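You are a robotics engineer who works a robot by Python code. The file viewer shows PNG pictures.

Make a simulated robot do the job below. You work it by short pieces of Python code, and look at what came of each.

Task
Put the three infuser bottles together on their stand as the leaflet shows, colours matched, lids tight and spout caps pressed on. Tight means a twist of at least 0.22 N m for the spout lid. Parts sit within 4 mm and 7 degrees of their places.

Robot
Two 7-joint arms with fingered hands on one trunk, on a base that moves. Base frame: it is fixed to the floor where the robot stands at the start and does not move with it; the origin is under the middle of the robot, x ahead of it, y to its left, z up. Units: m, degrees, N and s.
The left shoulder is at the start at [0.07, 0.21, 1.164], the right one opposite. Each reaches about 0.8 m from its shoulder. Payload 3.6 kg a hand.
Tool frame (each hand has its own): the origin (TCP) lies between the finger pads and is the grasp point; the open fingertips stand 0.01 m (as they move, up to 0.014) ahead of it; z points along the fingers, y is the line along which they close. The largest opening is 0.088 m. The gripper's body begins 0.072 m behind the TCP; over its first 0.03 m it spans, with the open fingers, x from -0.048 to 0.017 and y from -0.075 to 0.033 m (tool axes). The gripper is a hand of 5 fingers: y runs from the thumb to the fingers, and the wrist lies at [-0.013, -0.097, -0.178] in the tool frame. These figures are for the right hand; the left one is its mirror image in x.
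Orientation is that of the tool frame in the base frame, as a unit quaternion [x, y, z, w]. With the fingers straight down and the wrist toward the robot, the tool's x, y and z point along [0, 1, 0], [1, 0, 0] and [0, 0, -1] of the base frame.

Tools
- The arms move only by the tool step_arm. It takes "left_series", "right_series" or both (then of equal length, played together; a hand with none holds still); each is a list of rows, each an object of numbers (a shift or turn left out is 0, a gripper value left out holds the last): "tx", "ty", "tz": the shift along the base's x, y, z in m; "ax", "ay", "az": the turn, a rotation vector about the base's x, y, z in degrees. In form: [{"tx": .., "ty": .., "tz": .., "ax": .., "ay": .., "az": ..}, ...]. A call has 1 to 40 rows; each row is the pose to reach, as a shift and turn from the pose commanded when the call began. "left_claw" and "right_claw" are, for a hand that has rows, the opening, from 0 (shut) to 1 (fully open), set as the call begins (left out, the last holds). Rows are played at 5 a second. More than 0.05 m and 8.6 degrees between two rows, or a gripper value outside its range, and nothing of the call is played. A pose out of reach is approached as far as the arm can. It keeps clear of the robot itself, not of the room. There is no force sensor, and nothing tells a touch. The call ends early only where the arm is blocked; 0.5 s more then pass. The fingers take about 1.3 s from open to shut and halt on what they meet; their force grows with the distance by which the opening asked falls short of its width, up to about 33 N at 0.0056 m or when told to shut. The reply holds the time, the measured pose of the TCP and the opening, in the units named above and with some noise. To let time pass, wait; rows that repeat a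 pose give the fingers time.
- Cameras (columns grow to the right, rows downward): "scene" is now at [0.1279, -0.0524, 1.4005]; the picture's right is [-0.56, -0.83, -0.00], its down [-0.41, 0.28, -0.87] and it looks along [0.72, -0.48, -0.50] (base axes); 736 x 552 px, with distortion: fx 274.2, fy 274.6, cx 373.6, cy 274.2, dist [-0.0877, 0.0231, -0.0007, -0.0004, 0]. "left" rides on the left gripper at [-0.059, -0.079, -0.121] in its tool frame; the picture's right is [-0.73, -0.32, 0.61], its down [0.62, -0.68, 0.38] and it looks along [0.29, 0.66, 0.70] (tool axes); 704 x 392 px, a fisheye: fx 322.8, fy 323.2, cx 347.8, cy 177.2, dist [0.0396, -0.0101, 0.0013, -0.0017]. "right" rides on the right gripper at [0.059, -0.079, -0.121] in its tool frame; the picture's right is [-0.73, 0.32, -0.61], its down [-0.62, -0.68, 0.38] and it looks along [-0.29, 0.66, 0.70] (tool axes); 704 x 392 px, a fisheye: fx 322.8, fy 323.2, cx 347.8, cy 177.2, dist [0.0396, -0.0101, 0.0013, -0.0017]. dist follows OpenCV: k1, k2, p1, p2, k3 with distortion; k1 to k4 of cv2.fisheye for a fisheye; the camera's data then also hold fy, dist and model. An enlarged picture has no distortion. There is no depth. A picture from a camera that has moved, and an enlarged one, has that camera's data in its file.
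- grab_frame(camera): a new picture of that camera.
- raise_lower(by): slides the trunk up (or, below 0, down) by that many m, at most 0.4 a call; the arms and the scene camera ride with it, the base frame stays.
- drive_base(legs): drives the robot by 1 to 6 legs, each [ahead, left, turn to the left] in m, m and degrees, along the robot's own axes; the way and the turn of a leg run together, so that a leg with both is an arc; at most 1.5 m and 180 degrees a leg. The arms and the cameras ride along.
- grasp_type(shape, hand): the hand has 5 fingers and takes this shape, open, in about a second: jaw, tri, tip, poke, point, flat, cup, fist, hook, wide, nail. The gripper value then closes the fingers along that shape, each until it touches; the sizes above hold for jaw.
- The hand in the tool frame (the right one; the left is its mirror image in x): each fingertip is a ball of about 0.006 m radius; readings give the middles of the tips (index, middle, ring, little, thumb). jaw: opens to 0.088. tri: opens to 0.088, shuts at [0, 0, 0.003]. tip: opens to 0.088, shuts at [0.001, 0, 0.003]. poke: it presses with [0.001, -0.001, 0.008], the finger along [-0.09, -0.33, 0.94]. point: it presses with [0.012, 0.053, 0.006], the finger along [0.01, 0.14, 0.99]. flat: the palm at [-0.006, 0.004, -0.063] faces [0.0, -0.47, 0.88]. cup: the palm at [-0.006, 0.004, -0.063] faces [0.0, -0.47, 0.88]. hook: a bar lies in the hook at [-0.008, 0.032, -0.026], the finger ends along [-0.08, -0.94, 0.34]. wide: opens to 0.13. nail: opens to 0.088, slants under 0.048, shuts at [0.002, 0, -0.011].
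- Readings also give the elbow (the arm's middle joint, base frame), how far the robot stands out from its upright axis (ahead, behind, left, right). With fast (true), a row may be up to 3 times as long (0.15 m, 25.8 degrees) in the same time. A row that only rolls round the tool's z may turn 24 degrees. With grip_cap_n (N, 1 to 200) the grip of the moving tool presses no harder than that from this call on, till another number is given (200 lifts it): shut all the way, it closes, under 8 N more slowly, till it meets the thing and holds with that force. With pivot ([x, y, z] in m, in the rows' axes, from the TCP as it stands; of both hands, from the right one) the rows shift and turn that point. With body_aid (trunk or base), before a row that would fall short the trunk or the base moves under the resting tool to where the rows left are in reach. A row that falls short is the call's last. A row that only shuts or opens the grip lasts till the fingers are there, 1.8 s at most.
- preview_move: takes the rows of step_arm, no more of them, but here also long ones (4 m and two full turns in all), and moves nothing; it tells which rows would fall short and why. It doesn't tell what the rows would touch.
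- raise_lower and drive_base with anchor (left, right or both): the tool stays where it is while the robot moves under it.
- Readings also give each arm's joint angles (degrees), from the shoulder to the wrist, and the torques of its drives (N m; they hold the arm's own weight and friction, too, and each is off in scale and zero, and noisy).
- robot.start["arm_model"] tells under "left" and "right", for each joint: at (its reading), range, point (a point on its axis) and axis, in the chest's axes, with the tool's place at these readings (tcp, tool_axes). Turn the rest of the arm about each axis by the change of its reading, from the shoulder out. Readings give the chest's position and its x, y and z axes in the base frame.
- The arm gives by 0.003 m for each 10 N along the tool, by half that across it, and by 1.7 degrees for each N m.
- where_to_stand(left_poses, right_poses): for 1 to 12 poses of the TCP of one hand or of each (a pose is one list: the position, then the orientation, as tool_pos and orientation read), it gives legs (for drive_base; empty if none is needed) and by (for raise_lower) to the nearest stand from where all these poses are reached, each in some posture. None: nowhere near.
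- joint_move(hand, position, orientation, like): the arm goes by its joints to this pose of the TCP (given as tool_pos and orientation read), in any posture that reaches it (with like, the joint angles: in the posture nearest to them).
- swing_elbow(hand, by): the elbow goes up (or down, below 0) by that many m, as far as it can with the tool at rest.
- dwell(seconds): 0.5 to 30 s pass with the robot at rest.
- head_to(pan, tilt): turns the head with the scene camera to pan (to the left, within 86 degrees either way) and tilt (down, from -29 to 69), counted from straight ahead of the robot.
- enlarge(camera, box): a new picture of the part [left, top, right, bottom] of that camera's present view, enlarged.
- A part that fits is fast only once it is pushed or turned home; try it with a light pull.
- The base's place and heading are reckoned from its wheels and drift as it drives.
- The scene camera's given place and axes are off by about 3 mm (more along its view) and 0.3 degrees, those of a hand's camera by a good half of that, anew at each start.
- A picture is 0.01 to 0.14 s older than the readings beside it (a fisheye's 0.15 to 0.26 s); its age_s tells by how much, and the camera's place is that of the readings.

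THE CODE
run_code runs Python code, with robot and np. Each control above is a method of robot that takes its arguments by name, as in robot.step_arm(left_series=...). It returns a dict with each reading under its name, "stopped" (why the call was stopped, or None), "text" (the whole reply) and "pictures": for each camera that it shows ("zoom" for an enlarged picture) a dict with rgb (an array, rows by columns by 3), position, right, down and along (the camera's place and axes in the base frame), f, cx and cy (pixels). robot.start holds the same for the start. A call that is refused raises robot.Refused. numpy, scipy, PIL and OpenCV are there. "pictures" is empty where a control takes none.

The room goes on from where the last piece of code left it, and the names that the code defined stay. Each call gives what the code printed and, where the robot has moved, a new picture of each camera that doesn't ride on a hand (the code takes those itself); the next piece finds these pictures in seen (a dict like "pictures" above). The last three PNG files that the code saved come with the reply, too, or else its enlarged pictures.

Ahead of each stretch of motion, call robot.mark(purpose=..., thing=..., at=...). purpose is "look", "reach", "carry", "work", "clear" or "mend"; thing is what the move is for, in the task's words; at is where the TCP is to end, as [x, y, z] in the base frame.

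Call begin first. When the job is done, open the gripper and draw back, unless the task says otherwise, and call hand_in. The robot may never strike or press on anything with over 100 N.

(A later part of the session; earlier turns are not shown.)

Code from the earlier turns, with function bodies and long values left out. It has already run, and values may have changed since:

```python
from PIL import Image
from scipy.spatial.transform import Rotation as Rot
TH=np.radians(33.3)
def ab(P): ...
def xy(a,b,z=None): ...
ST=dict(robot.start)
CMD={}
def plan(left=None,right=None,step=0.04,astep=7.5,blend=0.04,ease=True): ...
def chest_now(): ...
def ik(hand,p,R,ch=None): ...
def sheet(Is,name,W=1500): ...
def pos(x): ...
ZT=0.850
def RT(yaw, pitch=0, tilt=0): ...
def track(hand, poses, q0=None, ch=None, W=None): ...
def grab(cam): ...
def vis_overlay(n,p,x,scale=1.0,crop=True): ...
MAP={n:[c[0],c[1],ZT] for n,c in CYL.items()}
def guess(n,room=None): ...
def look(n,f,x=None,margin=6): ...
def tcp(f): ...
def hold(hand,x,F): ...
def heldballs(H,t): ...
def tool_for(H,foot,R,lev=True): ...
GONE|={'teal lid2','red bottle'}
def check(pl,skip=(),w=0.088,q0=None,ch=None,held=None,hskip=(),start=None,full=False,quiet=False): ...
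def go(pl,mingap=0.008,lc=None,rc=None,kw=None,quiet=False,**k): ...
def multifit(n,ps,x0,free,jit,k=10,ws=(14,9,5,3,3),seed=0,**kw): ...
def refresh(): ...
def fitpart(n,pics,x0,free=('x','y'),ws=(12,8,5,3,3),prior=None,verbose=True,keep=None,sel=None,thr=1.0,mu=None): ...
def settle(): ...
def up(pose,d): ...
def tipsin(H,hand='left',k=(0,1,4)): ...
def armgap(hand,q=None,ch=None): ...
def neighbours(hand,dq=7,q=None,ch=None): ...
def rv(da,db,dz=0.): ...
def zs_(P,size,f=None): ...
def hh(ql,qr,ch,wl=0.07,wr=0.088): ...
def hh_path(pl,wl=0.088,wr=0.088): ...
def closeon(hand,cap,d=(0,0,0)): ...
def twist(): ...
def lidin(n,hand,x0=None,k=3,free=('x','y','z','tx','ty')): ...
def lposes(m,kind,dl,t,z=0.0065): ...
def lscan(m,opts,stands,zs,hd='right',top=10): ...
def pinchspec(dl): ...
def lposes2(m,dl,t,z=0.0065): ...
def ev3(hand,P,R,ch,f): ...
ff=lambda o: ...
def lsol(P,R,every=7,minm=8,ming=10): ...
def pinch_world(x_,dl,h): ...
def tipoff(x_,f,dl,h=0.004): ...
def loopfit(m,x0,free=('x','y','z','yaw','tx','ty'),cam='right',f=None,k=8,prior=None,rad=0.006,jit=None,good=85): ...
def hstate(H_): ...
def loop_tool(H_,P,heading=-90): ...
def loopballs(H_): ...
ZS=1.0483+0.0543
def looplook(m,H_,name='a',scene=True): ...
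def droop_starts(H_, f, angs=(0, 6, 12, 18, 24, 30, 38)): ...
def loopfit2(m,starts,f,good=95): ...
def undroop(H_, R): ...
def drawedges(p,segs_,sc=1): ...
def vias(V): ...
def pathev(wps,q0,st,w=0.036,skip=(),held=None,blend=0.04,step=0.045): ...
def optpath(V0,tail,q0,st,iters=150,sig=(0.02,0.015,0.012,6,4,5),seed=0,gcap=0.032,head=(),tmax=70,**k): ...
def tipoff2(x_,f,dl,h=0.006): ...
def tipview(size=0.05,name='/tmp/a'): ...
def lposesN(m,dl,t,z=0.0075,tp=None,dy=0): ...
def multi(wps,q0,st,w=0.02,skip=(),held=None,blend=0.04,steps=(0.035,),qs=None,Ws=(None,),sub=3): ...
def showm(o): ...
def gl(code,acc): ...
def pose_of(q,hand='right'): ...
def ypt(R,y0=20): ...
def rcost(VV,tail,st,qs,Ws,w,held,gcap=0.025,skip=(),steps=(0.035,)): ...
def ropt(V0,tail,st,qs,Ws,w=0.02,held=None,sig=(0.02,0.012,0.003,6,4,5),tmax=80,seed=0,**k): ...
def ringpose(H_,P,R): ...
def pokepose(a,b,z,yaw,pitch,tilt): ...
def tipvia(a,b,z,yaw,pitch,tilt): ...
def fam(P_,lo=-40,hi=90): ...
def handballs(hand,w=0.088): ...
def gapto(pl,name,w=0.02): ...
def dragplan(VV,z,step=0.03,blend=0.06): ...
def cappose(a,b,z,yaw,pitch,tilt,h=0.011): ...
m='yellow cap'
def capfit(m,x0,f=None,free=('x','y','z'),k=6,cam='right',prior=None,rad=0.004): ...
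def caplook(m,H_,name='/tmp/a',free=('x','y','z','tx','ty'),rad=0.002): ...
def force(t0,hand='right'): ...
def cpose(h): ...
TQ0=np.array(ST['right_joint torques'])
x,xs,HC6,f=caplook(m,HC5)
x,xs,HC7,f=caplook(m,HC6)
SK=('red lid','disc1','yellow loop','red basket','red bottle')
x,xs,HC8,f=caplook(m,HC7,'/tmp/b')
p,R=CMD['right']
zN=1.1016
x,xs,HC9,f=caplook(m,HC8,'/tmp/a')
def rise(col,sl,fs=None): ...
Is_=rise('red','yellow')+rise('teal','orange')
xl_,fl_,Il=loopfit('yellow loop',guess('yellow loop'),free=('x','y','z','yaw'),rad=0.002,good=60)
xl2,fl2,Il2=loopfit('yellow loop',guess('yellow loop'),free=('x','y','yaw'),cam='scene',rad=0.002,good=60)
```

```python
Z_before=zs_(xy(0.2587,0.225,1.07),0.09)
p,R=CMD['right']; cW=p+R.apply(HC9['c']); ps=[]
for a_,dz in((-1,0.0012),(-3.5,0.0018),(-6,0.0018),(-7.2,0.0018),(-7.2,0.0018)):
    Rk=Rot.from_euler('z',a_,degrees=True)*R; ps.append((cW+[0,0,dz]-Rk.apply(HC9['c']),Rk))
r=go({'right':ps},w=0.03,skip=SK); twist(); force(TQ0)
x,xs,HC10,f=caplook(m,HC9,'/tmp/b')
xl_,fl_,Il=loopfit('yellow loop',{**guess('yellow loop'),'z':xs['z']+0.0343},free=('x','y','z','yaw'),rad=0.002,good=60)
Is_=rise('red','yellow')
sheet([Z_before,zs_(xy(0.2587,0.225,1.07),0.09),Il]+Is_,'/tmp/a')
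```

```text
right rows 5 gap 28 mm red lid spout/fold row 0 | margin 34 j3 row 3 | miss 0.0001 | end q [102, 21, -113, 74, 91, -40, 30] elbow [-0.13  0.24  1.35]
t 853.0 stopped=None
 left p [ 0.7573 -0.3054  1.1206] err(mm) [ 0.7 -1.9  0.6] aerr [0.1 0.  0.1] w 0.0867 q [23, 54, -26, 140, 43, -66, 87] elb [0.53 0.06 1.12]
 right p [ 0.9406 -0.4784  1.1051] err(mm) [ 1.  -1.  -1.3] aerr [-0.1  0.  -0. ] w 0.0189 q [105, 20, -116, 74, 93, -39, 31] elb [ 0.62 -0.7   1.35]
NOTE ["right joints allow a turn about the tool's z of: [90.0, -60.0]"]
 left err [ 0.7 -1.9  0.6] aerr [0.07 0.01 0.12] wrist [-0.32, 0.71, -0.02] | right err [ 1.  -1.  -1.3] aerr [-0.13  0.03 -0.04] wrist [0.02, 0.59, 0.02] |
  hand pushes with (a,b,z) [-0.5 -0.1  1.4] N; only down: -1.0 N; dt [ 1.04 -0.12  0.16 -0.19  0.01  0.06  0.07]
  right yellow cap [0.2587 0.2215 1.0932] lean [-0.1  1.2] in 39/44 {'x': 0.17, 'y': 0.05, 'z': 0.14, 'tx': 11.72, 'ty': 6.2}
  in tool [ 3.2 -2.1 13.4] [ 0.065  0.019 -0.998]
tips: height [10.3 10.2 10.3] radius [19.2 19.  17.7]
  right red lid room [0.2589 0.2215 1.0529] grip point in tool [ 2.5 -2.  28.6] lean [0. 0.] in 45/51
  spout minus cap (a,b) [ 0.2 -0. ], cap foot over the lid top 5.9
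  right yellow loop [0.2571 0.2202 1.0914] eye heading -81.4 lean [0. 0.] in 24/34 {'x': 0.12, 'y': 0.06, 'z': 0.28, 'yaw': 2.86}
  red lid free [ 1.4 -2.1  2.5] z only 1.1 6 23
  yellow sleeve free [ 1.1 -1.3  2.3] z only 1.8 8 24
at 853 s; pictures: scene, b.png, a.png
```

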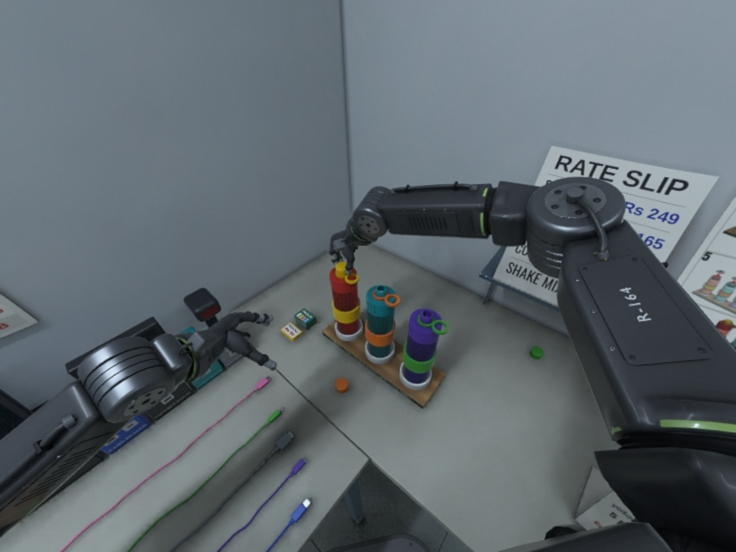

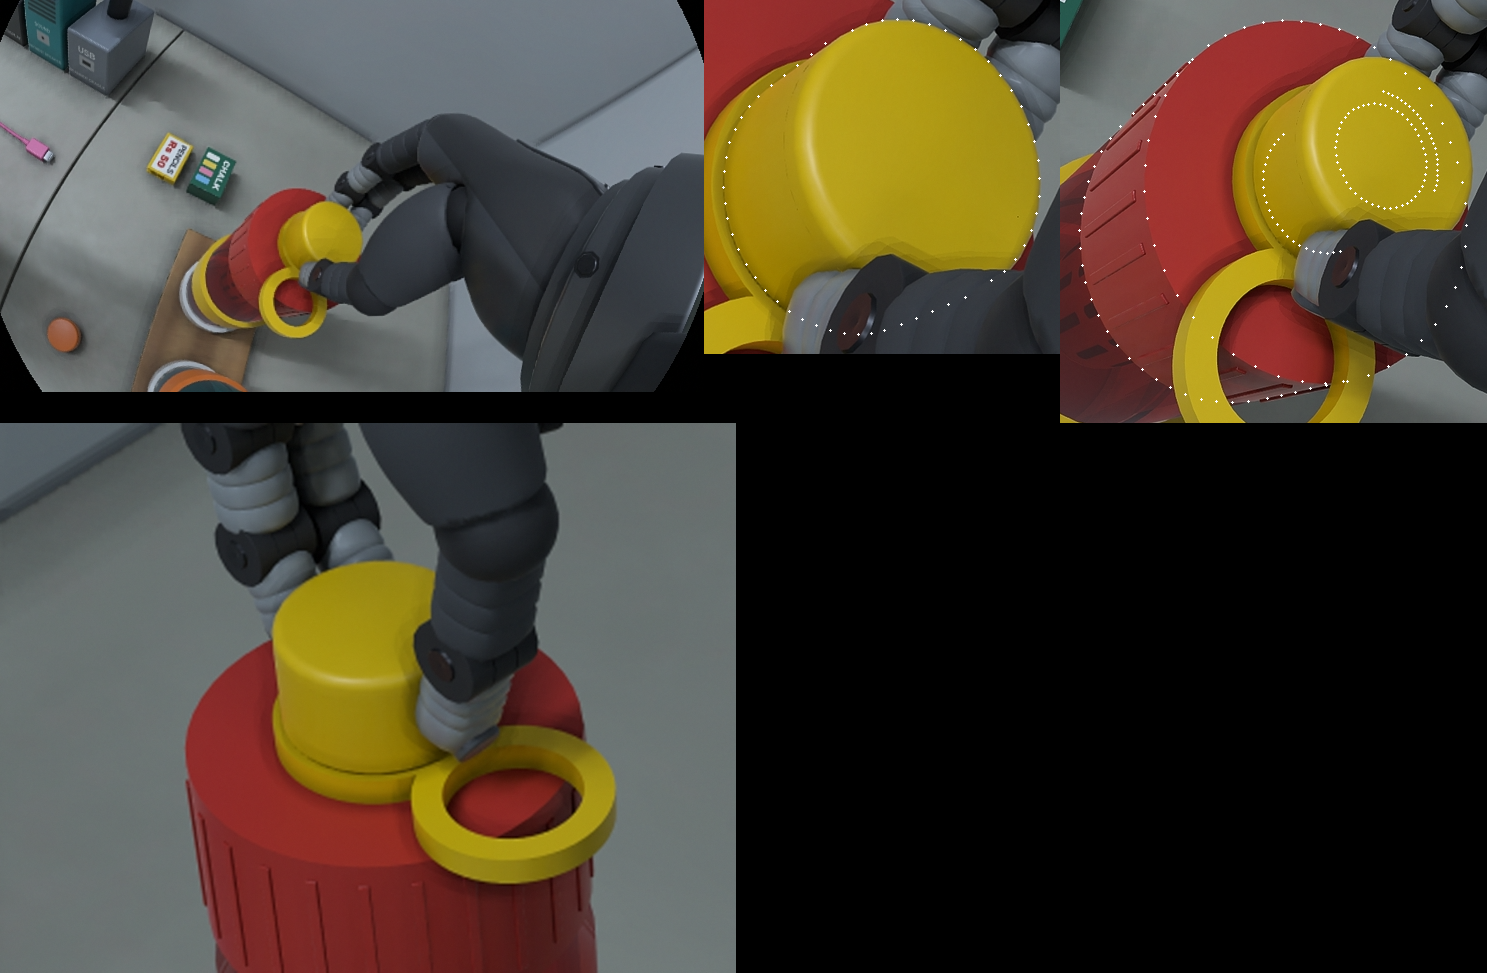

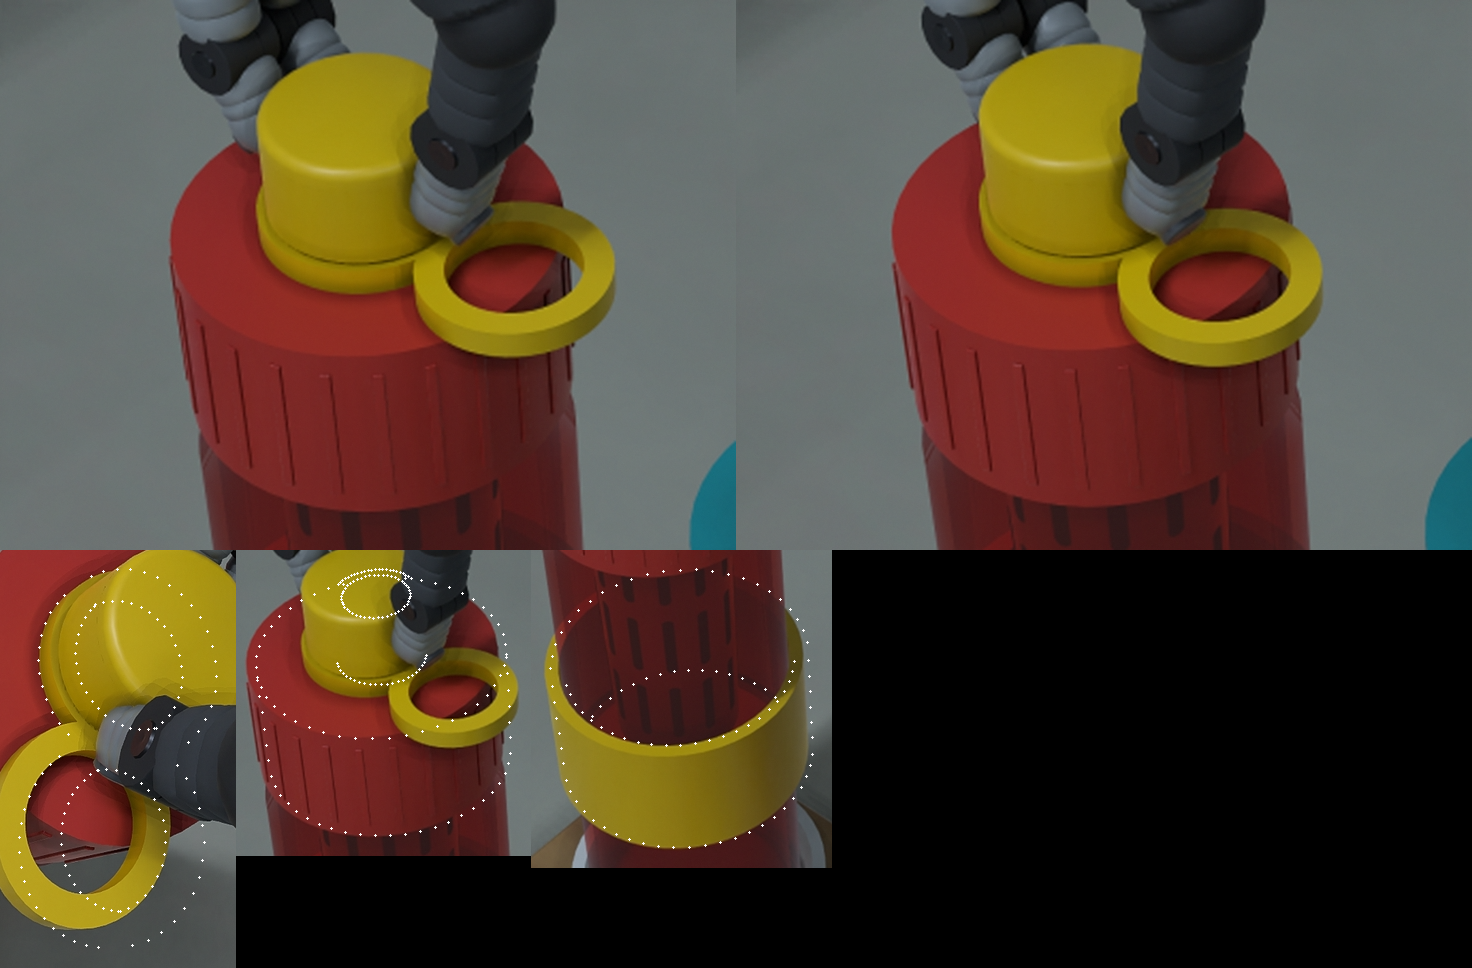

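```python
def loophead(m,xs,cam='right',hs=(-90,-96,-84)):
    f=grab(cam); best=None
    for h_ in hs:
        x0=dict(x=xs['x'],y=xs['y'],z=xs['z']+0.0343,yaw=TH+np.radians(h_-90),tx=0,ty=0); p_=look(m,f,x0,margin=14) if best is None else p_
        x_=fitpart(m,[p_],x0,('x','y','z','yaw'),ws=(14,10,6,4,3),prior={'z':0.001,'x':0.0015,'y':0.0015,'yaw':1},verbose=False)
        if best is None or x_['_in']>best['_in']: best=x_
    x_=best; h_=(np.degrees(x_['yaw']-TH)+90+180)%360-180; e_=pos(x_)+0.031*np.array([np.cos(x_['yaw']),np.sin(x_['yaw']),0]); de=ab(e_)-ab(pos(xs))
    print(' ',cam,m,ab(pos(x_)),'heading %.1f'%h_,'(spout to eye %.1f)'%np.degrees(np.arctan2(de[0],de[1])),'in %d/%d'%(x_['_in'],x_['_n'])); return x_,h_,vis_overlay(m,p_,x_)
xl_,h1,Il=loophead('yellow loop',xs); xl2,h2,Il2=loophead('yellow loop',xs,'scene')
fs=grab('scene'); g={'tx':0,'ty':0,**guess('yellow sleeve')}; g['z']+=0.003; p_=look('yellow sleeve',fs,g,margin=12); xsl=multifit('yellow sleeve',[p_],g,('x','y','z'),dict(x=0.002,y=0.002,z=0.001),k=8,prior={'z':0.001},ws=(14,10,6,4,3)); print(ab(pos(xsl)))
sheet([Il,Il2,vis_overlay('yellow sleeve',p_,xsl),zs_(xy(0.2587,0.225,0.89),0.12)],'/tmp/a')
```

```text
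right yellow loop [0.2591 0.2215 1.0874] heading -93.6 (spout to eye -93.5) in 80/82
  scene yellow loop [0.2589 0.2215 1.0872] heading -92.3 (spout to eye -92.3) in 87/93
[61, 61, 61, 61, 61, 61, 61, 60] 61 0.27
[0.26   0.2237 0.9448]
at 853 s; pictures: a.png
```

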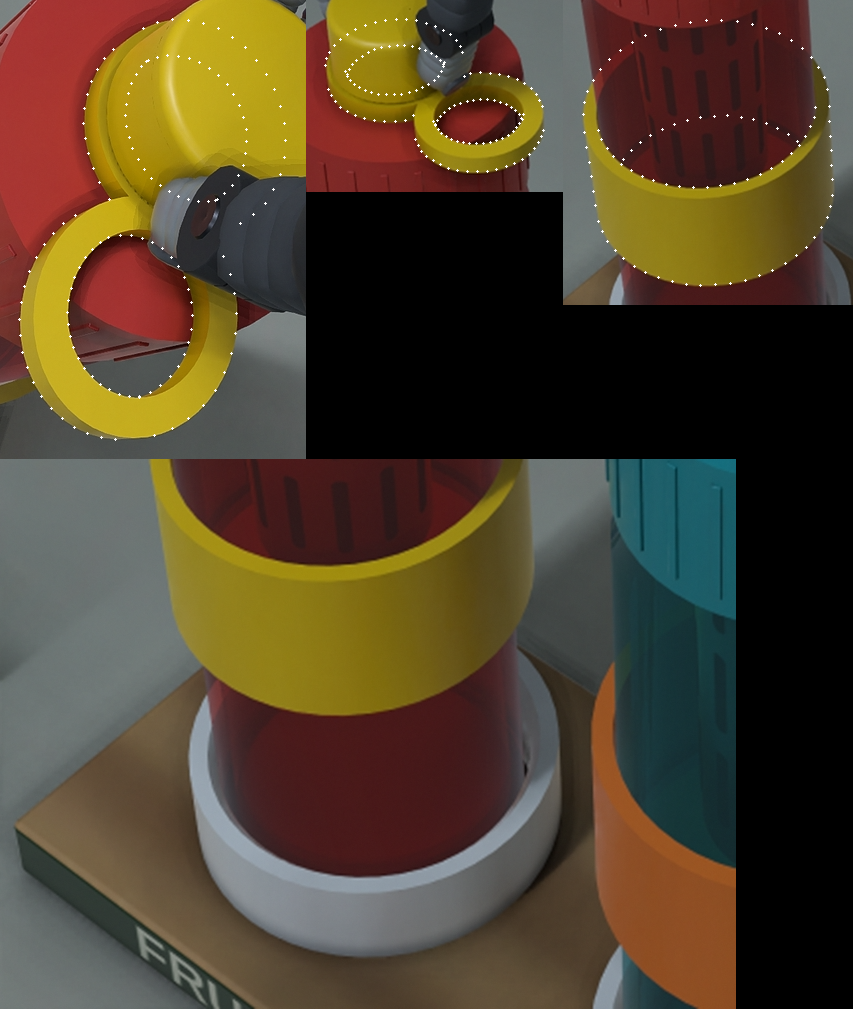

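```python
p,R=CMD['right']; cW=p+R.apply(HC10['c']); ps=[]; sh=rv(0,0.0028)
for k,a_,dz in((0.6,1,0.0),(1,2,-0.002),(1,2,-0.0045),(1,2,-0.006),(1,2,-0.006)):
    Rk=Rot.from_euler('z',a_,degrees=True)*R; ps.append((cW+k*sh+[0,0,dz]-Rk.apply(HC10['c']),Rk))
r=go({'right':ps},w=0.03,skip=SK); twist(); force(TQ0)
x,xs,HC11,f=caplook(m,HC10,'/tmp/b')
xl_,h1,Il=loophead('yellow loop',xs); xl2,h2,Il2=loophead('yellow loop',xs,'scene')
Is_=rise('red','yellow'); sheet([Il,Il2]+Is_,'/tmp/a')
```

```text
right rows 5 gap 25 mm red lid spout/fold row 3 | margin 32 j3 row 0 | miss 0.0001 | end q [103, 20, -115, 72, 95, -39, 25] elbow [-0.13  0.24  1.34]
t 854.7 stopped=None
 left p [ 0.7568 -0.3052  1.1206] err(mm) [ 0.2 -1.7  0.6] aerr [-0.  -0.1  0.2] w 0.0867 q [23, 54, -26, 140, 43, -66, 87] elb [0.53 0.06 1.13]
 right p [ 0.9413 -0.4796  1.1025] err(mm) [0.1 0.1 2.1] aerr [-0.4 -0.4 -0.1] w 0.0186 q [103, 20, -115, 73, 94, -39, 27] elb [ 0.62 -0.7   1.35]
NOTE ["right joints allow a turn about the tool's z of: [90.0, -50.0]"]
 left err [ 0.2 -1.7  0.6] aerr [-0.   -0.07  0.16] wrist [-0.21, 0.63, -0.04] | right err [0.1 0.1 2.1] aerr [-0.38 -0.4  -0.08] wrist [0.16, 0.09, -0.1] |
  hand pushes with (a,b,z) [-0.9 -0.3 -3.1] N; only down: 3.9 N; dt [-2.32 -0.16 -1.02  0.09  0.15 -0.44 -0.05]
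  right yellow cap [0.2587 0.2244 1.0886] lean [0.  0.7] in 37/43 {'x': 0.17, 'y': 0.05, 'z': 0.14, 'tx': 11.24, 'ty': 6.46}
  in tool [ 2.5 -2.  13.2] [ 0.049  0.02  -0.999]
tips: height [10.  10.  10.5] radius [19.3 19.3 18.4]
  right red lid room [0.2588 0.2242 1.0484] grip point in tool [ 2.2 -2.2 28.4] lean [0. 0.] in 42/55
  spout minus cap (a,b) [ 0.1 -0.2], cap foot over the lid top 5.9
  right yellow loop [0.2591 0.2244 1.0828] heading -88.3 (spout to eye -87.9) in 81/82
  scene yellow loop [0.2595 0.2244 1.0828] heading -88.1 (spout to eye -87.7) in 85/91
  red lid free [ 0.5 -0.7  0.1] z only -1.0 14 40
  yellow sleeve free [ 0.2 -0.6 -0.3] z only -0.7 19 60
at 855 s; pictures: scene, b.png, a.png
```

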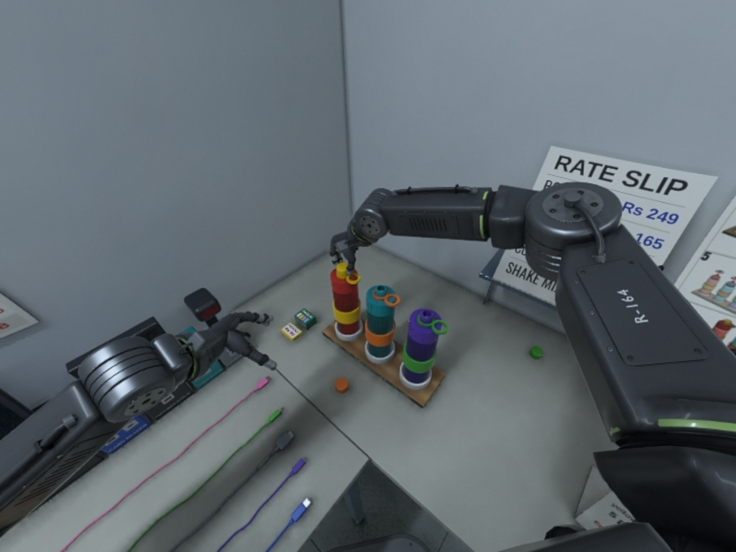

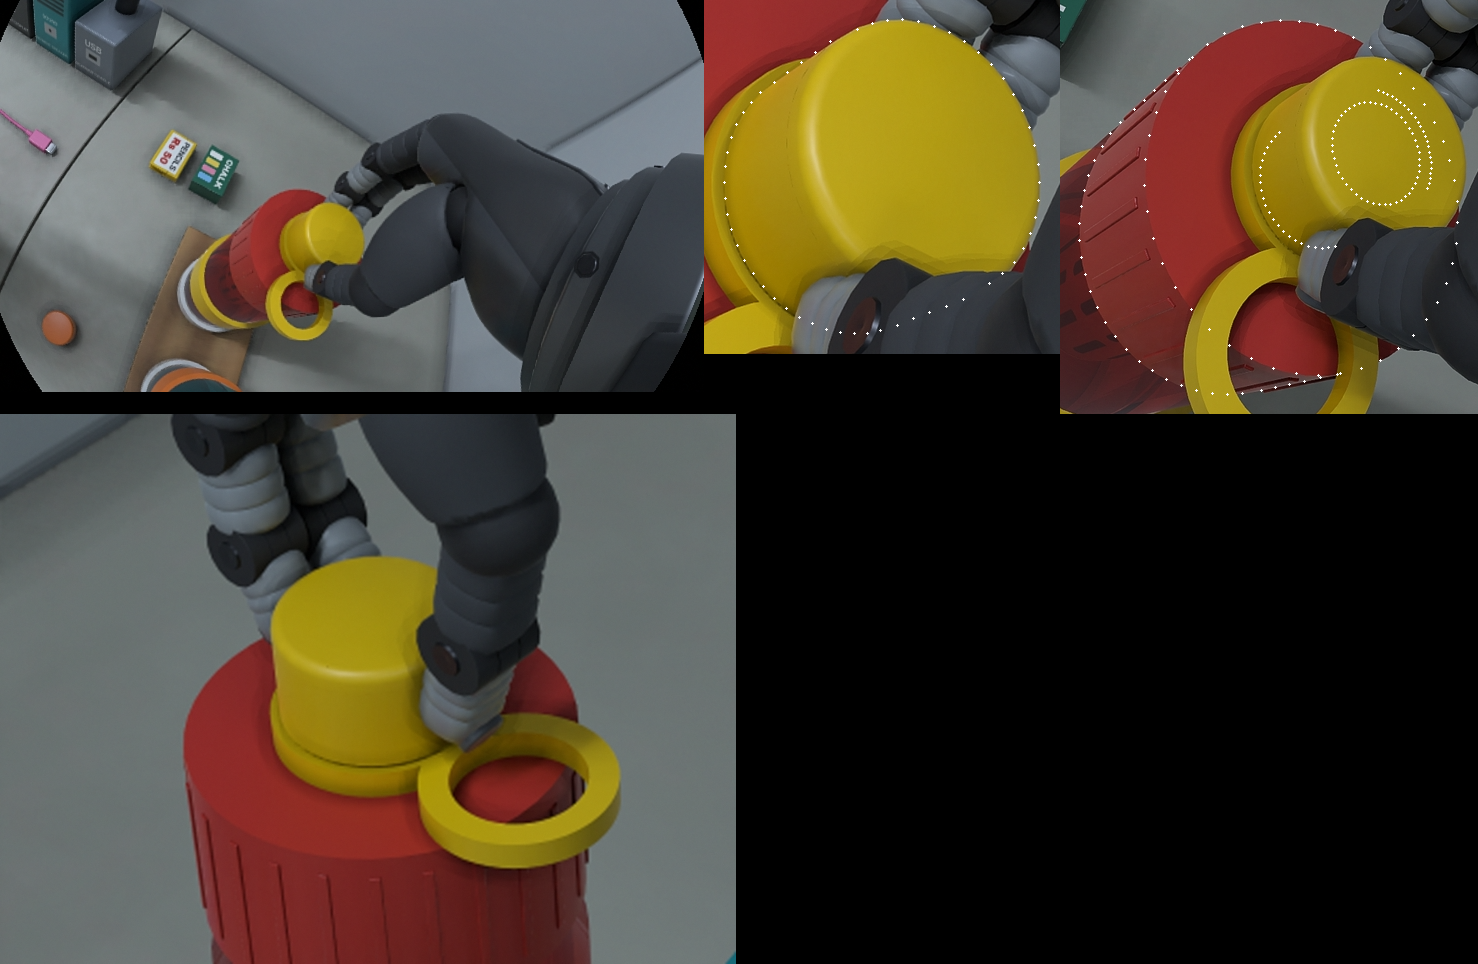

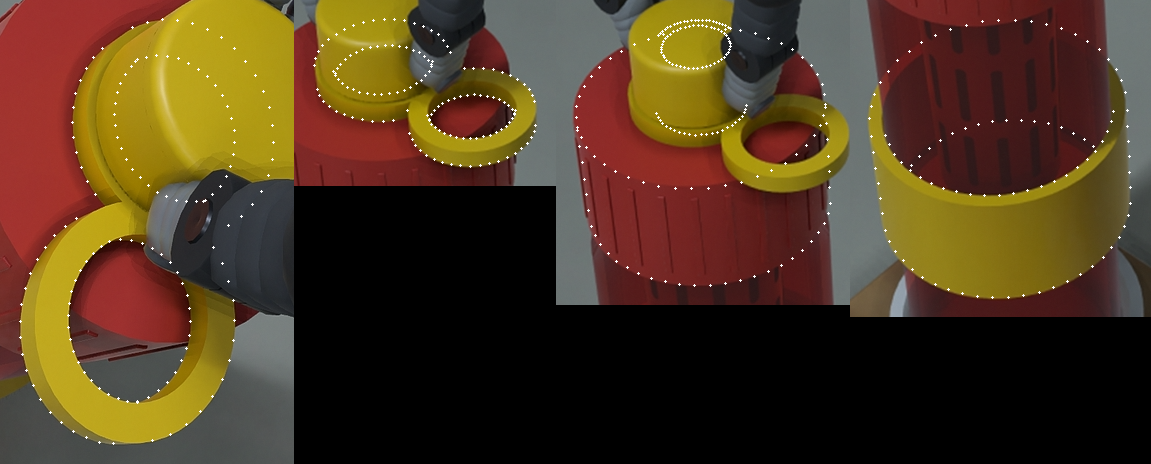

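```python
p,R=CMD['right']; p=p+[0,0,0.0015]
robot.mark(purpose='clear',thing='yellow spout cap',at=[float(v) for v in p+[0,0,0.035]])
r=go({'right':[(p,R)]*3+[(p+[0,0,z_],R) for z_ in(0.006,0.018,0.03,0.036)]},rc=0.60,w=0.055,skip=SK); twist(); print(ST['right_fingertips'])
GONE.discard('yellow cap'); MAP['yellow cap']=[0.2587,0.225,1.0884]; refresh()
xs,f,I2,_=lidin('red lid','right',free=('x','y','z')); xl_,h1,Il=loophead('yellow loop',xs); xl2,h2,Il2=loophead('yellow loop',xs,'scene')
xc,f,Ic=capfit('yellow cap',guess('yellow cap'),free=('x','y','z','tx','ty'),rad=0.002); print('foot over lid %.1f'%((xc['z']-xs['z']-0.0343)*1000))
sheet([Image.fromarray(f['rgb']),Il,Ic,zs_(pos(xc),0.09)],'/tmp/a')
```

```text
right rows 7 gap 25 mm red lid spout/fold row 0 | margin 33 j3 row 0 | miss 0.0001 | end q [106, 21, -112, 72, 98, -43, 23] elbow [-0.13  0.23  1.36]
t 856.6 stopped=None
 left p [ 0.7571 -0.3053  1.1205] err(mm) [ 0.5 -1.8  0.5] aerr [0.1 0.  0.1] w 0.0867 q [23, 54, -26, 140, 43, -66, 87] elb [0.52 0.06 1.12]
 right p [ 0.941  -0.4809  1.1366] err(mm) [-0.2 -1.2 -1.3] aerr [-0.2  0.   0. ] w 0.0543 q [106, 21, -112, 72, 97, -43, 24] elb [ 0.62 -0.7   1.36]
NOTE ["right joints allow a turn about the tool's z of: [90.0, -50.0]"]
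 left err [ 0.5 -1.8  0.5] aerr [0.07 0.01 0.12] wrist [-0.24, 0.66, -0.05] | right err [-0.2 -1.2 -1.3] aerr [-0.22  0.04  0.02] wrist [-0.03, 0.48, -0.08] |
[[0.0064, 0.0335, 0.0039], [-0.0078, 0.0319, 0.0031], [-0.0212, -0.0064, -0.0484], [-0.0315, -0.0072, -0.0537], [0.0001, -0.0326, 0.0036]]
  right red lid room [0.2593 0.2243 1.0489] grip point in tool [ 2.5 -2.7 63.2] lean [0. 0.] in 50/57
  right yellow loop [0.2597 0.2245 1.0832] heading -88.6 (spout to eye -88.2) in 86/92
  scene yellow loop [0.2593 0.2242 1.0831] heading -88.6 (spout to eye -88.9) in 91/95
  right yellow cap [0.2594 0.2245 1.0889] lean [ 0.1 -0. ] in 47/58 {'x': 0.09, 'y': 0.04, 'z': 0.15, 'tx': 13.04, 'ty': 5.46}
foot over lid 5.6
at 857 s; pictures: scene, a.png
```

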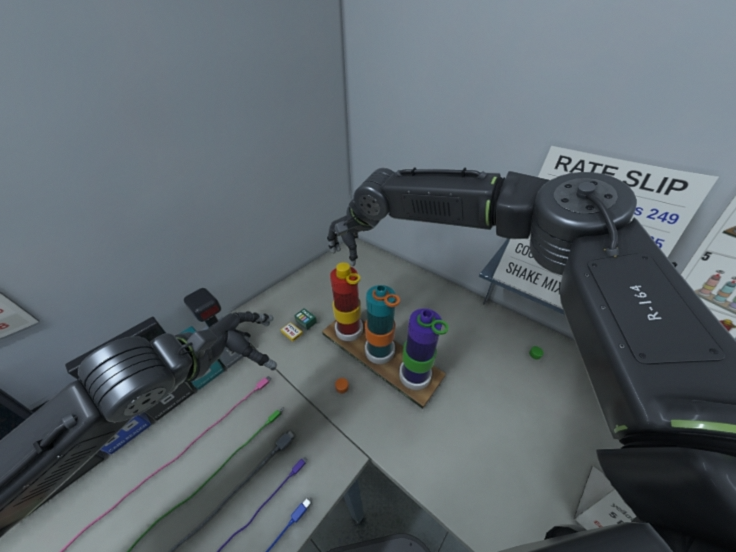

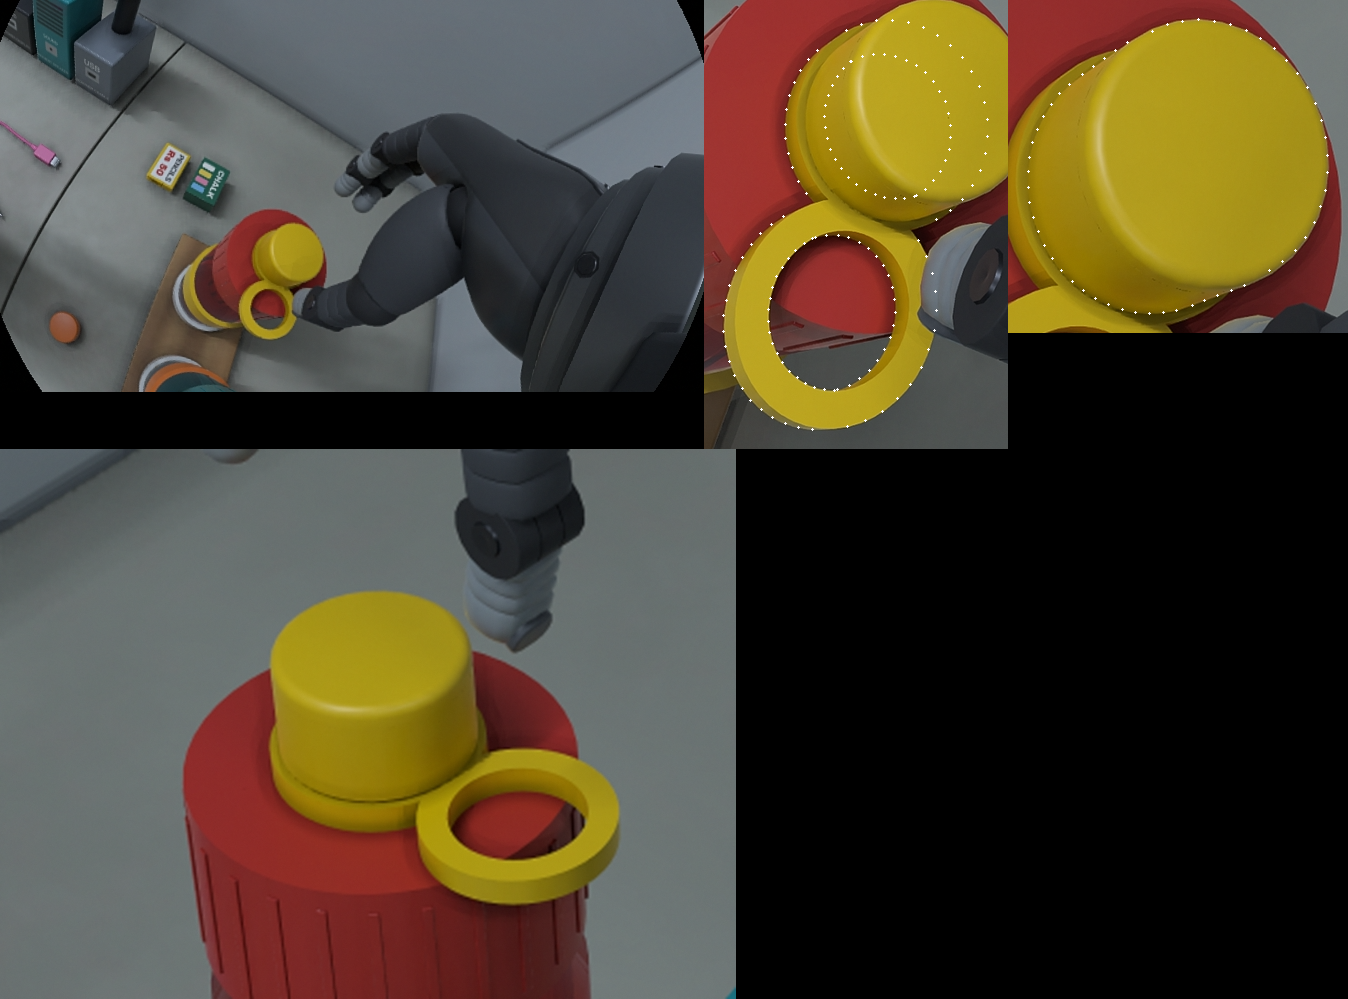

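```python
MAP['yellow loop']=[0.2593,0.2244,1.0826,np.radians(-88.6-90)]; refresh()
m='orange cap'
for yaw in(35,45,55,65):
    P_=cappose(*MAP[m][:2],ZT,yaw,0,0); sol,d_=ik('right',*P_); s=sol[(sol[:,2]<-70)&(sol[:,5]<0)&(sol[:,0]>30)&(sol[:,7]>0)&(sol[:,4]>-30)]; s=s[np.argsort(s[:,2])]
    print(yaw,' | '.join('%d,%d,%d j6 %d: %d hh%d'%(q[0],q[1],q[2],q[5],armgap('right',q[:7])[0],hh(np.array(ST['left_joint angles']),q[:7],chest_now(),0.088,0.055)[0]*1000) for q in s[::2]))
q0=np.array(ST['right_joint angles'])
for yaw,VO2 in((45,[[0.20,0.14,1.15,68,0,0],[0.165,0.095,1.03,52,0,0]]),(50,[[0.19,0.14,1.15,72,0,0],[0.16,0.095,1.03,58,0,0]]),(50,[[0.17,0.15,1.15,72,0,0],[0.14,0.10,1.03,60,0,0]])):
    A=cappose(*MAP[m][:2],ZT,yaw,0,0,h=0.012); pl_=plan(right=[up(CMD['right'],0.008)]+vias(VO2)+[up(A,0.06),up(A,0.022)],blend=0.05); c=check(pl_,w=0.055,skip=(m,'yellow cap')); hh_path(pl_,wr=0.055)
```

```text
35 93,-8,-145 j6 -56: 91 hh65 | 91,-4,-141 j6 -59: 81 hh65 | 88,-1,-137 j6 -63: 70 hh65 | 85,1,-133 j6 -66: 59 hh65 | 82,4,-128 j6 -69: 50 hh65 | 78,6,-124 j6 -72: 42 hh65 | 75,8,-119 j6 -74: 34 hh65 | 71,10,-114 j6 -77: 27 hh65 | 67,12,-109 j6 -79: 23 hh65
45 93,-4,-145 j6 -53: 76 hh78 | 90,-1,-141 j6 -56: 68 hh78 | 87,1,-136 j6 -59: 58 hh78 | 84,4,-132 j6 -62: 49 hh78 | 81,7,-127 j6 -64: 40 hh78 | 78,10,-123 j6 -67: 33 hh79 | 74,12,-118 j6 -69: 27 hh79 | 70,14,-113 j6 -71: 21 hh79 | 66,15,-107 j6 -73: 19 hh79 | 62,16,-102 j6 -75: 22 hh79 | 57,17,-96 j6 -77: 28 hh79 | 53,17,-91 j6 -78: 38 hh79 | 48,17,-85 j6 -79: 48 hh79 | 44,17,-80 j6 -80: 56 hh79
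55 94,-2,-146 j6 -48: 66 hh92 | 91,0,-142 j6 -50: 58 hh92 | 88,4,-138 j6 -53: 50 hh92 | 85,7,-133 j6 -55: 43 hh92 | 82,10,-129 j6 -58: 36 hh92 | 79,12,-124 j6 -60: 29 hh92 | 75,14,-119 j6 -62: 23 hh92 | 71,16,-114 j6 -64: 21 hh93 | 67,18,-108 j6 -66: 19 hh93 | 62,19,-103 j6 -68: 22 hh93 | 58,20,-97 j6 -70: 28 hh93 | 53,20,-91 j6 -71: 37 hh93 | 48,20,-85 j6 -72: 45 hh93 | 44,20,-80 j6 -73: 53 hh93 | 39,19,-74 j6 -74: 59 hh93
65 93,0,-146 j6 -43: 52 hh106 | 91,4,-141 j6 -45: 44 hh106 | 88,7,-137 j6 -47: 37 hh106 | 85,10,-132 j6 -49: 31 hh106 | 81,13,-128 j6 -52: 26 hh106 | 78,15,-122 j6 -54: 22 hh106 | 74,18,-117 j6 -56: 17 hh106 | 70,20,-112 j6 -58: 15 hh106 | 65,21,-106 j6 -59: 16 hh106 | 61,22,-100 j6 -61: 20 hh107 | 56,23,-94 j6 -63: 27 hh107 | 51,23,-88 j6 -64: 35 hh107 | 47,22,-82 j6 -65: 42 hh107 | 42,22,-76 j6 -67: 48 hh107 | 37,20,-71 j6 -68: 55 hh107
right rows 11 gap 28 mm table/thumb row 10 | margin 15 j3 row 10 | miss 0.0001 | end q [88, 5, -132, 97, 40, -63, 124] elbow [-0.07  0.19  1.26]
hand to hand 14 ('thumb', 'cam')
right rows 11 gap 28 mm table/thumb row 10 | margin 17 j3 row 10 | miss 0.0001 | end q [87, 8, -130, 98, 37, -61, 119] elbow [-0.08  0.2   1.25]
hand to hand 22 ('thumb', 'cam')
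right rows 12 gap 28 mm table/thumb row 11 | margin 17 j6 row 9 | miss 0.0001 | end q [86, 9, -129, 98, 36, -62, 118] elbow [-0.08  0.2   1.25]
hand to hand 31 ('thumb', 'cam')
at 857 s; pictures: none, as the robot has not moved
```

```python
QS=neighbours('right')
for yaw,VO2 in((52,[[0.17,0.145,1.15,80,0,0],[0.145,0.10,1.03,82,0,0],[0.152,0.095,0.955,68,0,0]]),(55,[[0.18,0.145,1.15,82,0,0],[0.15,0.105,1.02,85,0,0],[0.155,0.098,0.95,70,0,0]]),(55,[[0.17,0.145,1.15,82,0,0],[0.14,0.10,1.0,80,0,0]])):
    A=cappose(*MAP[m][:2],ZT,yaw,0,0,h=0.012); pl_=plan(right=[up(CMD['right'],0.008)]+vias(VO2)+[up(A,0.04),up(A,0.022)],blend=0.05); print(VO2); hh_path(pl_,wr=0.055)
    for q in QS: c=check(pl_,w=0.055,skip=(m,'yellow cap','table'),q0={'right':q},start={'right':CMD['right']})
    print([armgap('right',t_[0])[0] for t_ in track('right',pl_['right'],QS[1])],[armgap('right',t_[0])[0] for t_ in track('right',pl_['right'],QS[2])])
```

```text
[[0.17, 0.145, 1.15, 80, 0, 0], [0.145, 0.1, 1.03, 82, 0, 0], [0.152, 0.095, 0.955, 68, 0, 0]]
hand to hand 55 ('thumb', 'cam')
right rows 12 gap 32 mm red lid spout/finger row 0 | margin 15 j6 row 10 | miss 0.0001 | end q [80, 14, -121, 98, 32, -65, 110] elbow [-0.1   0.21  1.22]
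right rows 12 gap 32 mm red lid spout/finger row 0 | margin 17 j3 row 4 | miss 0.0001 | end q [85, 10, -127, 98, 34, -62, 115] elbow [-0.09  0.21  1.24]
right rows 12 gap 31 mm purple lid/fore row 11 | margin 12 j6 row 10 | miss 0.0001 | end q [75, 16, -115, 98, 30, -68, 104] elbow [-0.11  0.22  1.2 ]
[175, 180, 189, 176, 151, 127, 107, 89, 75, 64, 55, 49] [175, 180, 188, 174, 148, 122, 98, 75, 59, 47, 38, 31]
[[0.18, 0.145, 1.15, 82, 0, 0], [0.15, 0.105, 1.02, 85, 0, 0], [0.155, 0.098, 0.95, 70, 0, 0]]
hand to hand 61 ('thumb', 'cam')
right rows 12 gap 32 mm red lid spout/finger row 0 | margin 17 j6 row 10 | miss 0.0001 | end q [79, 15, -120, 99, 31, -64, 106] elbow [-0.11  0.22  1.22]
right rows 12 gap 32 mm red lid spout/finger row 0 | margin 17 j3 row 4 | miss 0.0001 | end q [84, 12, -126, 99, 33, -61, 111] elbow [-0.09  0.21  1.24]
right rows 12 gap 29 mm purple lid/fore row 11 | margin 14 j6 row 10 | miss 0.0001 | end q [75, 17, -114, 99, 29, -66, 101] elbow [-0.12  0.22  1.2 ]
[175, 180, 186, 172, 143, 117, 97, 80, 68, 58, 50, 44] [175, 180, 186, 169, 140, 112, 88, 67, 54, 43, 35, 29]
[[0.17, 0.145, 1.15, 82, 0, 0], [0.14, 0.1, 1.0, 80, 0, 0]]
hand to hand 60 ('thumb', 'cam')
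right rows 12 gap 32 mm red lid spout/finger row 0 | margin 17 j6 row 10 | miss 0.0001 | end q [80, 15, -121, 99, 31, -63, 107] elbow [-0.1   0.22  1.22]
right rows 12 gap 32 mm red lid spout/finger row 0 | margin 17 j3 row 4 | miss 0.0001 | end q [85, 12, -127, 99, 33, -60, 113] elbow [-0.09  0.21  1.24]
right rows 12 gap 30 mm purple lid/fore row 11 | margin 14 j6 row 10 | miss 0.0001 | end q [75, 17, -115, 99, 29, -66, 102] elbow [-0.12  0.22  1.2 ]
[175, 180, 188, 175, 149, 124, 105, 88, 75, 63, 52, 45] [175, 180, 187, 174, 147, 120, 96, 75, 61, 47, 36, 30]
at 857 s; pictures: none, as the robot has not moved
```

```python
VO2=[[0.17,0.145,1.15,82,0,0],[0.14,0.10,1.0,80,0,0]]; A=cappose(*MAP[m][:2],ZT,55,0,0,h=0.012)
pl_=plan(right=[up(CMD['right'],0.008)]+vias(VO2)+[up(A,0.04),up(A,0.022)],blend=0.05)
robot.mark(purpose='reach',thing='orange spout cap',at=[float(v) for v in A[0]])
r=go(pl_,w=0.055,mingap=0.012); settle(); twist(); print(ST['right_fingertips'],armgap('right'))
x,f,I=capfit(m,guess(m)); p,R=tcp(f); print('cap foot in tool',np.round(R.inv().apply(pos(x)-p)*1000,1))
sheet([Image.fromarray(f['rgb']),I,zs_(xy(0.03,0.2,1.1),0.2)],'/tmp/a')
```

```text
right rows 12 gap 16 mm orange cap/thumb row 11 | margin 17 j6 row 10 | miss 0.0001 | end q [80, 15, -121, 99, 31, -63, 107] elbow [-0.1   0.22  1.22]
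t 859.6 stopped=None
 left p [ 0.7573 -0.305   1.1204] err(mm) [ 0.7 -1.5  0.4] aerr [0.1 0.  0.1] w 0.0867 q [24, 54, -27, 140, 43, -65, 87] elb [0.52 0.06 1.12]
 right p [ 0.781  -0.4161  0.8863] err(mm) [ 0.5  2.2 -0.6] aerr [0.  0.3 0. ] w 0.0543 q [81, 14, -122, 98, 32, -63, 108] elb [ 0.63 -0.67  1.22]
NOTE ["right joints allow a turn about the tool's z of: [90.0, -70.0]"]
 left err [ 0.6 -1.4  0.5] aerr [0.07 0.01 0.12] wrist [-0.24, 0.63, -0.04] | right err [ 0.4  2.1 -0.6] aerr [0.01 0.32 0.04] wrist [-0.31, -0.06, -0.08] |
[[0.0064, 0.0335, 0.0039], [-0.0078, 0.0319, 0.0031], [-0.0212, -0.0064, -0.0484], [-0.0305, -0.007, -0.0518], [0.0001, -0.0326, 0.0036]] (40, 'purple lid', np.str_('fore'))
  right orange cap [0.1572 0.0906 0.8497] lean [0. 0.] in 48/53 {'x': 0.06, 'y': 0.05, 'z': 0.12}
cap foot in tool [-1.8 -0.7 36.4]
at 860 s; pictures: scene, a.png
```

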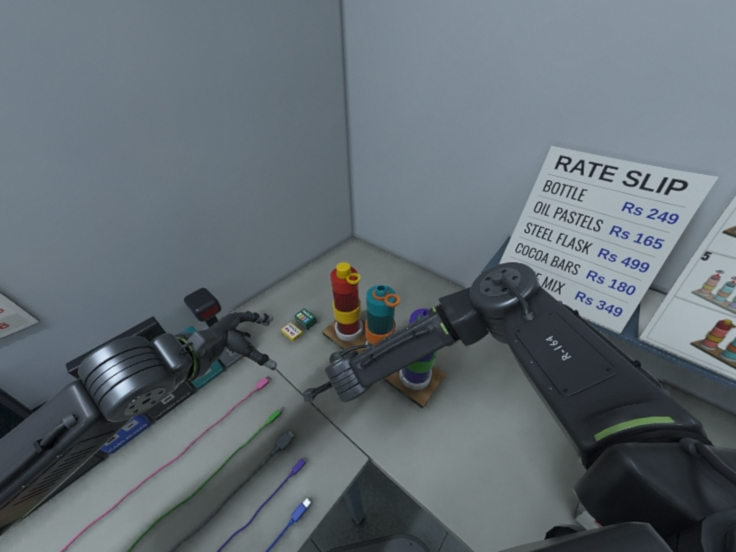

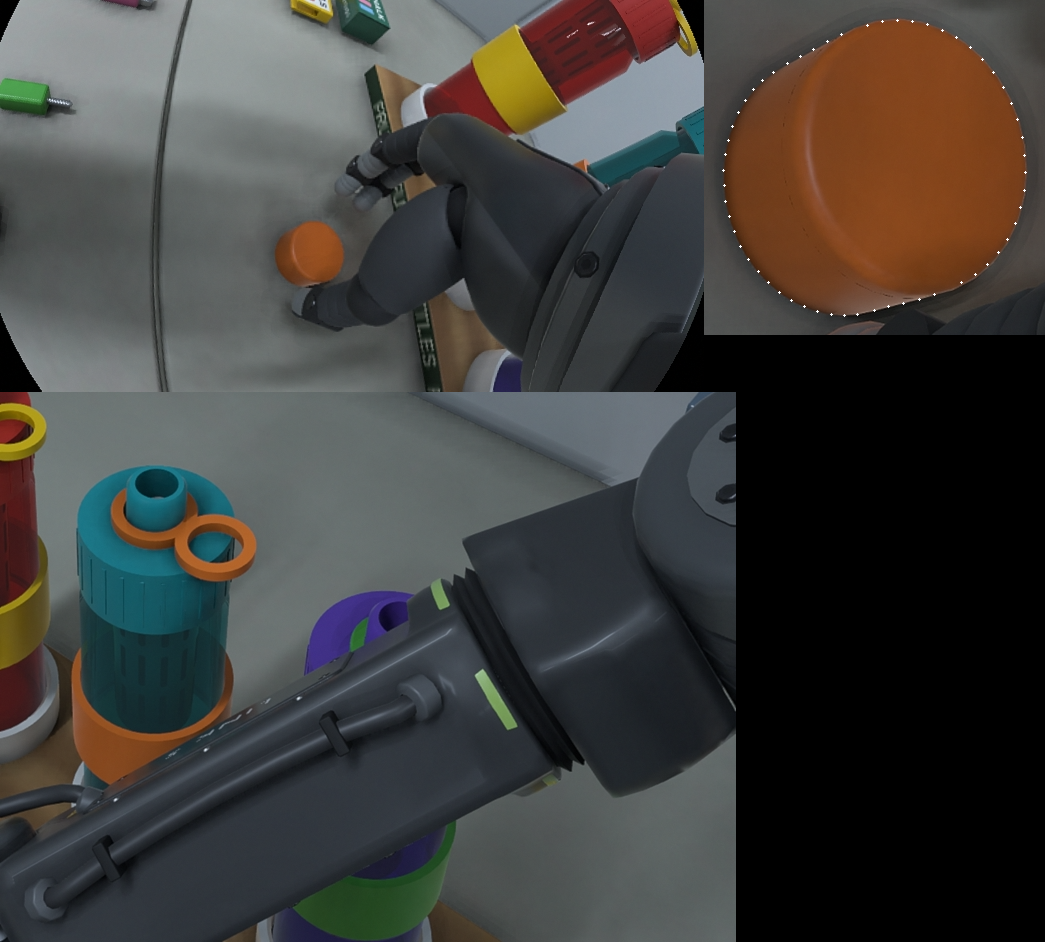

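```python
p,R=tcp(f); d=pos(x)-p-R.apply([0,-0.0005,0.0155]); p,R=CMD['right']
r=go({'right':[(p+d*[1,1,0.4],R),(p+d*[1,1,0.8],R),(p+d,R)]},w=0.055,skip=(m,'table'),mingap=0.015); twist()
closeon('right',14); print(ST['right_fingertips'],ST['right_width'],armgap('right'))
x,f,I=capfit(m,x,free=('x','y','z')); HC=hold('right',x,{'right':f}); print(np.round(HC['c']*1000,1)); tipsin(HC,'right')
sheet([Image.fromarray(f['rgb']),I],'/tmp/a')
GONE.add(m); refresh(); HB=heldballs(HC,'cap'); q0=np.array(ST['right_joint angles'])
Bh=tool_for(HC,xy(0.1443,0.2248,ZS+0.007),RT(85,0,0))
VC=[[0.14,0.10,1.0,80,0,0],[0.14,0.13,1.15,84,0,0]]
plC=plan(right=[up(CMD['right'],0.035)]+vias(VC)+[up(Bh,0.022),Bh],blend=0.05); hh_path(plC,wr=0.03)
c=check(plC,w=0.03,held={'right':HB},hskip=('table',),skip=('table',),full=True)
```

```text
right rows 3 gap 24 mm orange cap/fold row 2 | margin 19 j6 row 0 | miss 0.0001 | end q [78, 13, -123, 96, 29, -61, 109] elbow [-0.1   0.21  1.21]
t 861.1 stopped=None
 left p [ 0.7571 -0.305   1.1205] err(mm) [ 0.5 -1.5  0.5] aerr [0.1 0.  0.1] w 0.0867 q [24, 54, -27, 140, 43, -65, 87] elb [0.52 0.06 1.12]
 right p [ 0.7804 -0.4208  0.8645] err(mm) [ 0.3 -0.7 -1.5] aerr [0.  0.3 0. ] w 0.0543 q [78, 13, -122, 96, 30, -62, 108] elb [ 0.62 -0.67  1.21]
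NOTE ["right joints allow a turn about the tool's z of: [90.0, -150.0]"]
 left err [ 0.5 -1.5  0.5] aerr [0.07 0.01 0.12] wrist [-0.29, 0.63, -0.09] | right err [ 0.3 -0.7 -1.5] aerr [0.01 0.32 0.04] wrist [-0.35, -0.02, -0.05] |
right closed: t 863.4 tips y [ 0.0165  0.0144 -0.0212] torq [13.05, -0.08, 4.51, 0.78, -0.29, -0.06, -0.08] None
[[0.0065, 0.0165, 0.0042], [-0.0069, 0.0144, 0.0026], [-0.0209, -0.0065, -0.0525], [-0.0295, -0.0062, -0.056], [0.0002, -0.0212, 0.0018]] 0.0228 (28, 'purple lid', np.str_('fore'))
  right orange cap [0.1562 0.0877 0.8499] lean [0. 0.] in 35/44 {'x': 0.07, 'y': 0.05, 'z': 0.11}
[ 2.7 -1.8 14.4]
tips: height [10.1 11.7 12.7] radius [18.7 18.9 19.5]
hand to hand 62 ('thumb', 'cam')
right rows 12 gap 12 mm teal lid spout/thumb row 11 | margin 18 j6 row 0 | miss 0.0001 | end q [116, 39, -123, 101, 90, -37, 29] elbow [-0.23  0.27  1.39] | held gap 5 teal lid spout row 11
    [81, 15, -122, 99, 31, -63, 108] 38 purple lid/fore
    [86, 18, -122, 105, 34, -60, 102] 44 orange sleeve/fold
    [91, 21, -122, 109, 36, -56, 96] 44 orange sleeve/fold
    [97, 25, -123, 113, 40, -50, 88] 43 teal lid/fold
    [103, 27, -123, 115, 47, -46, 81] 39 teal lid/fold
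    [110, 29, -123, 116, 55, -44, 75] 36 teal lid/fold
    [115, 31, -122, 116, 64, -42, 68] 54 teal lid/fold
    [120, 33, -122, 115, 74, -42, 59] 60 teal lid/finger
    [121, 35, -122, 111, 83, -41, 46] 51 teal lid spout/finger
    [120, 38, -122, 105, 88, -39, 35] 32 teal lid spout/finger
    [117, 39, -122, 101, 92, -39, 28] 24 teal lid spout/thumb
    [116, 39, -123, 101, 90, -37, 29] 12 teal lid spout/thumb
at 863 s; pictures: scene, a.png
```

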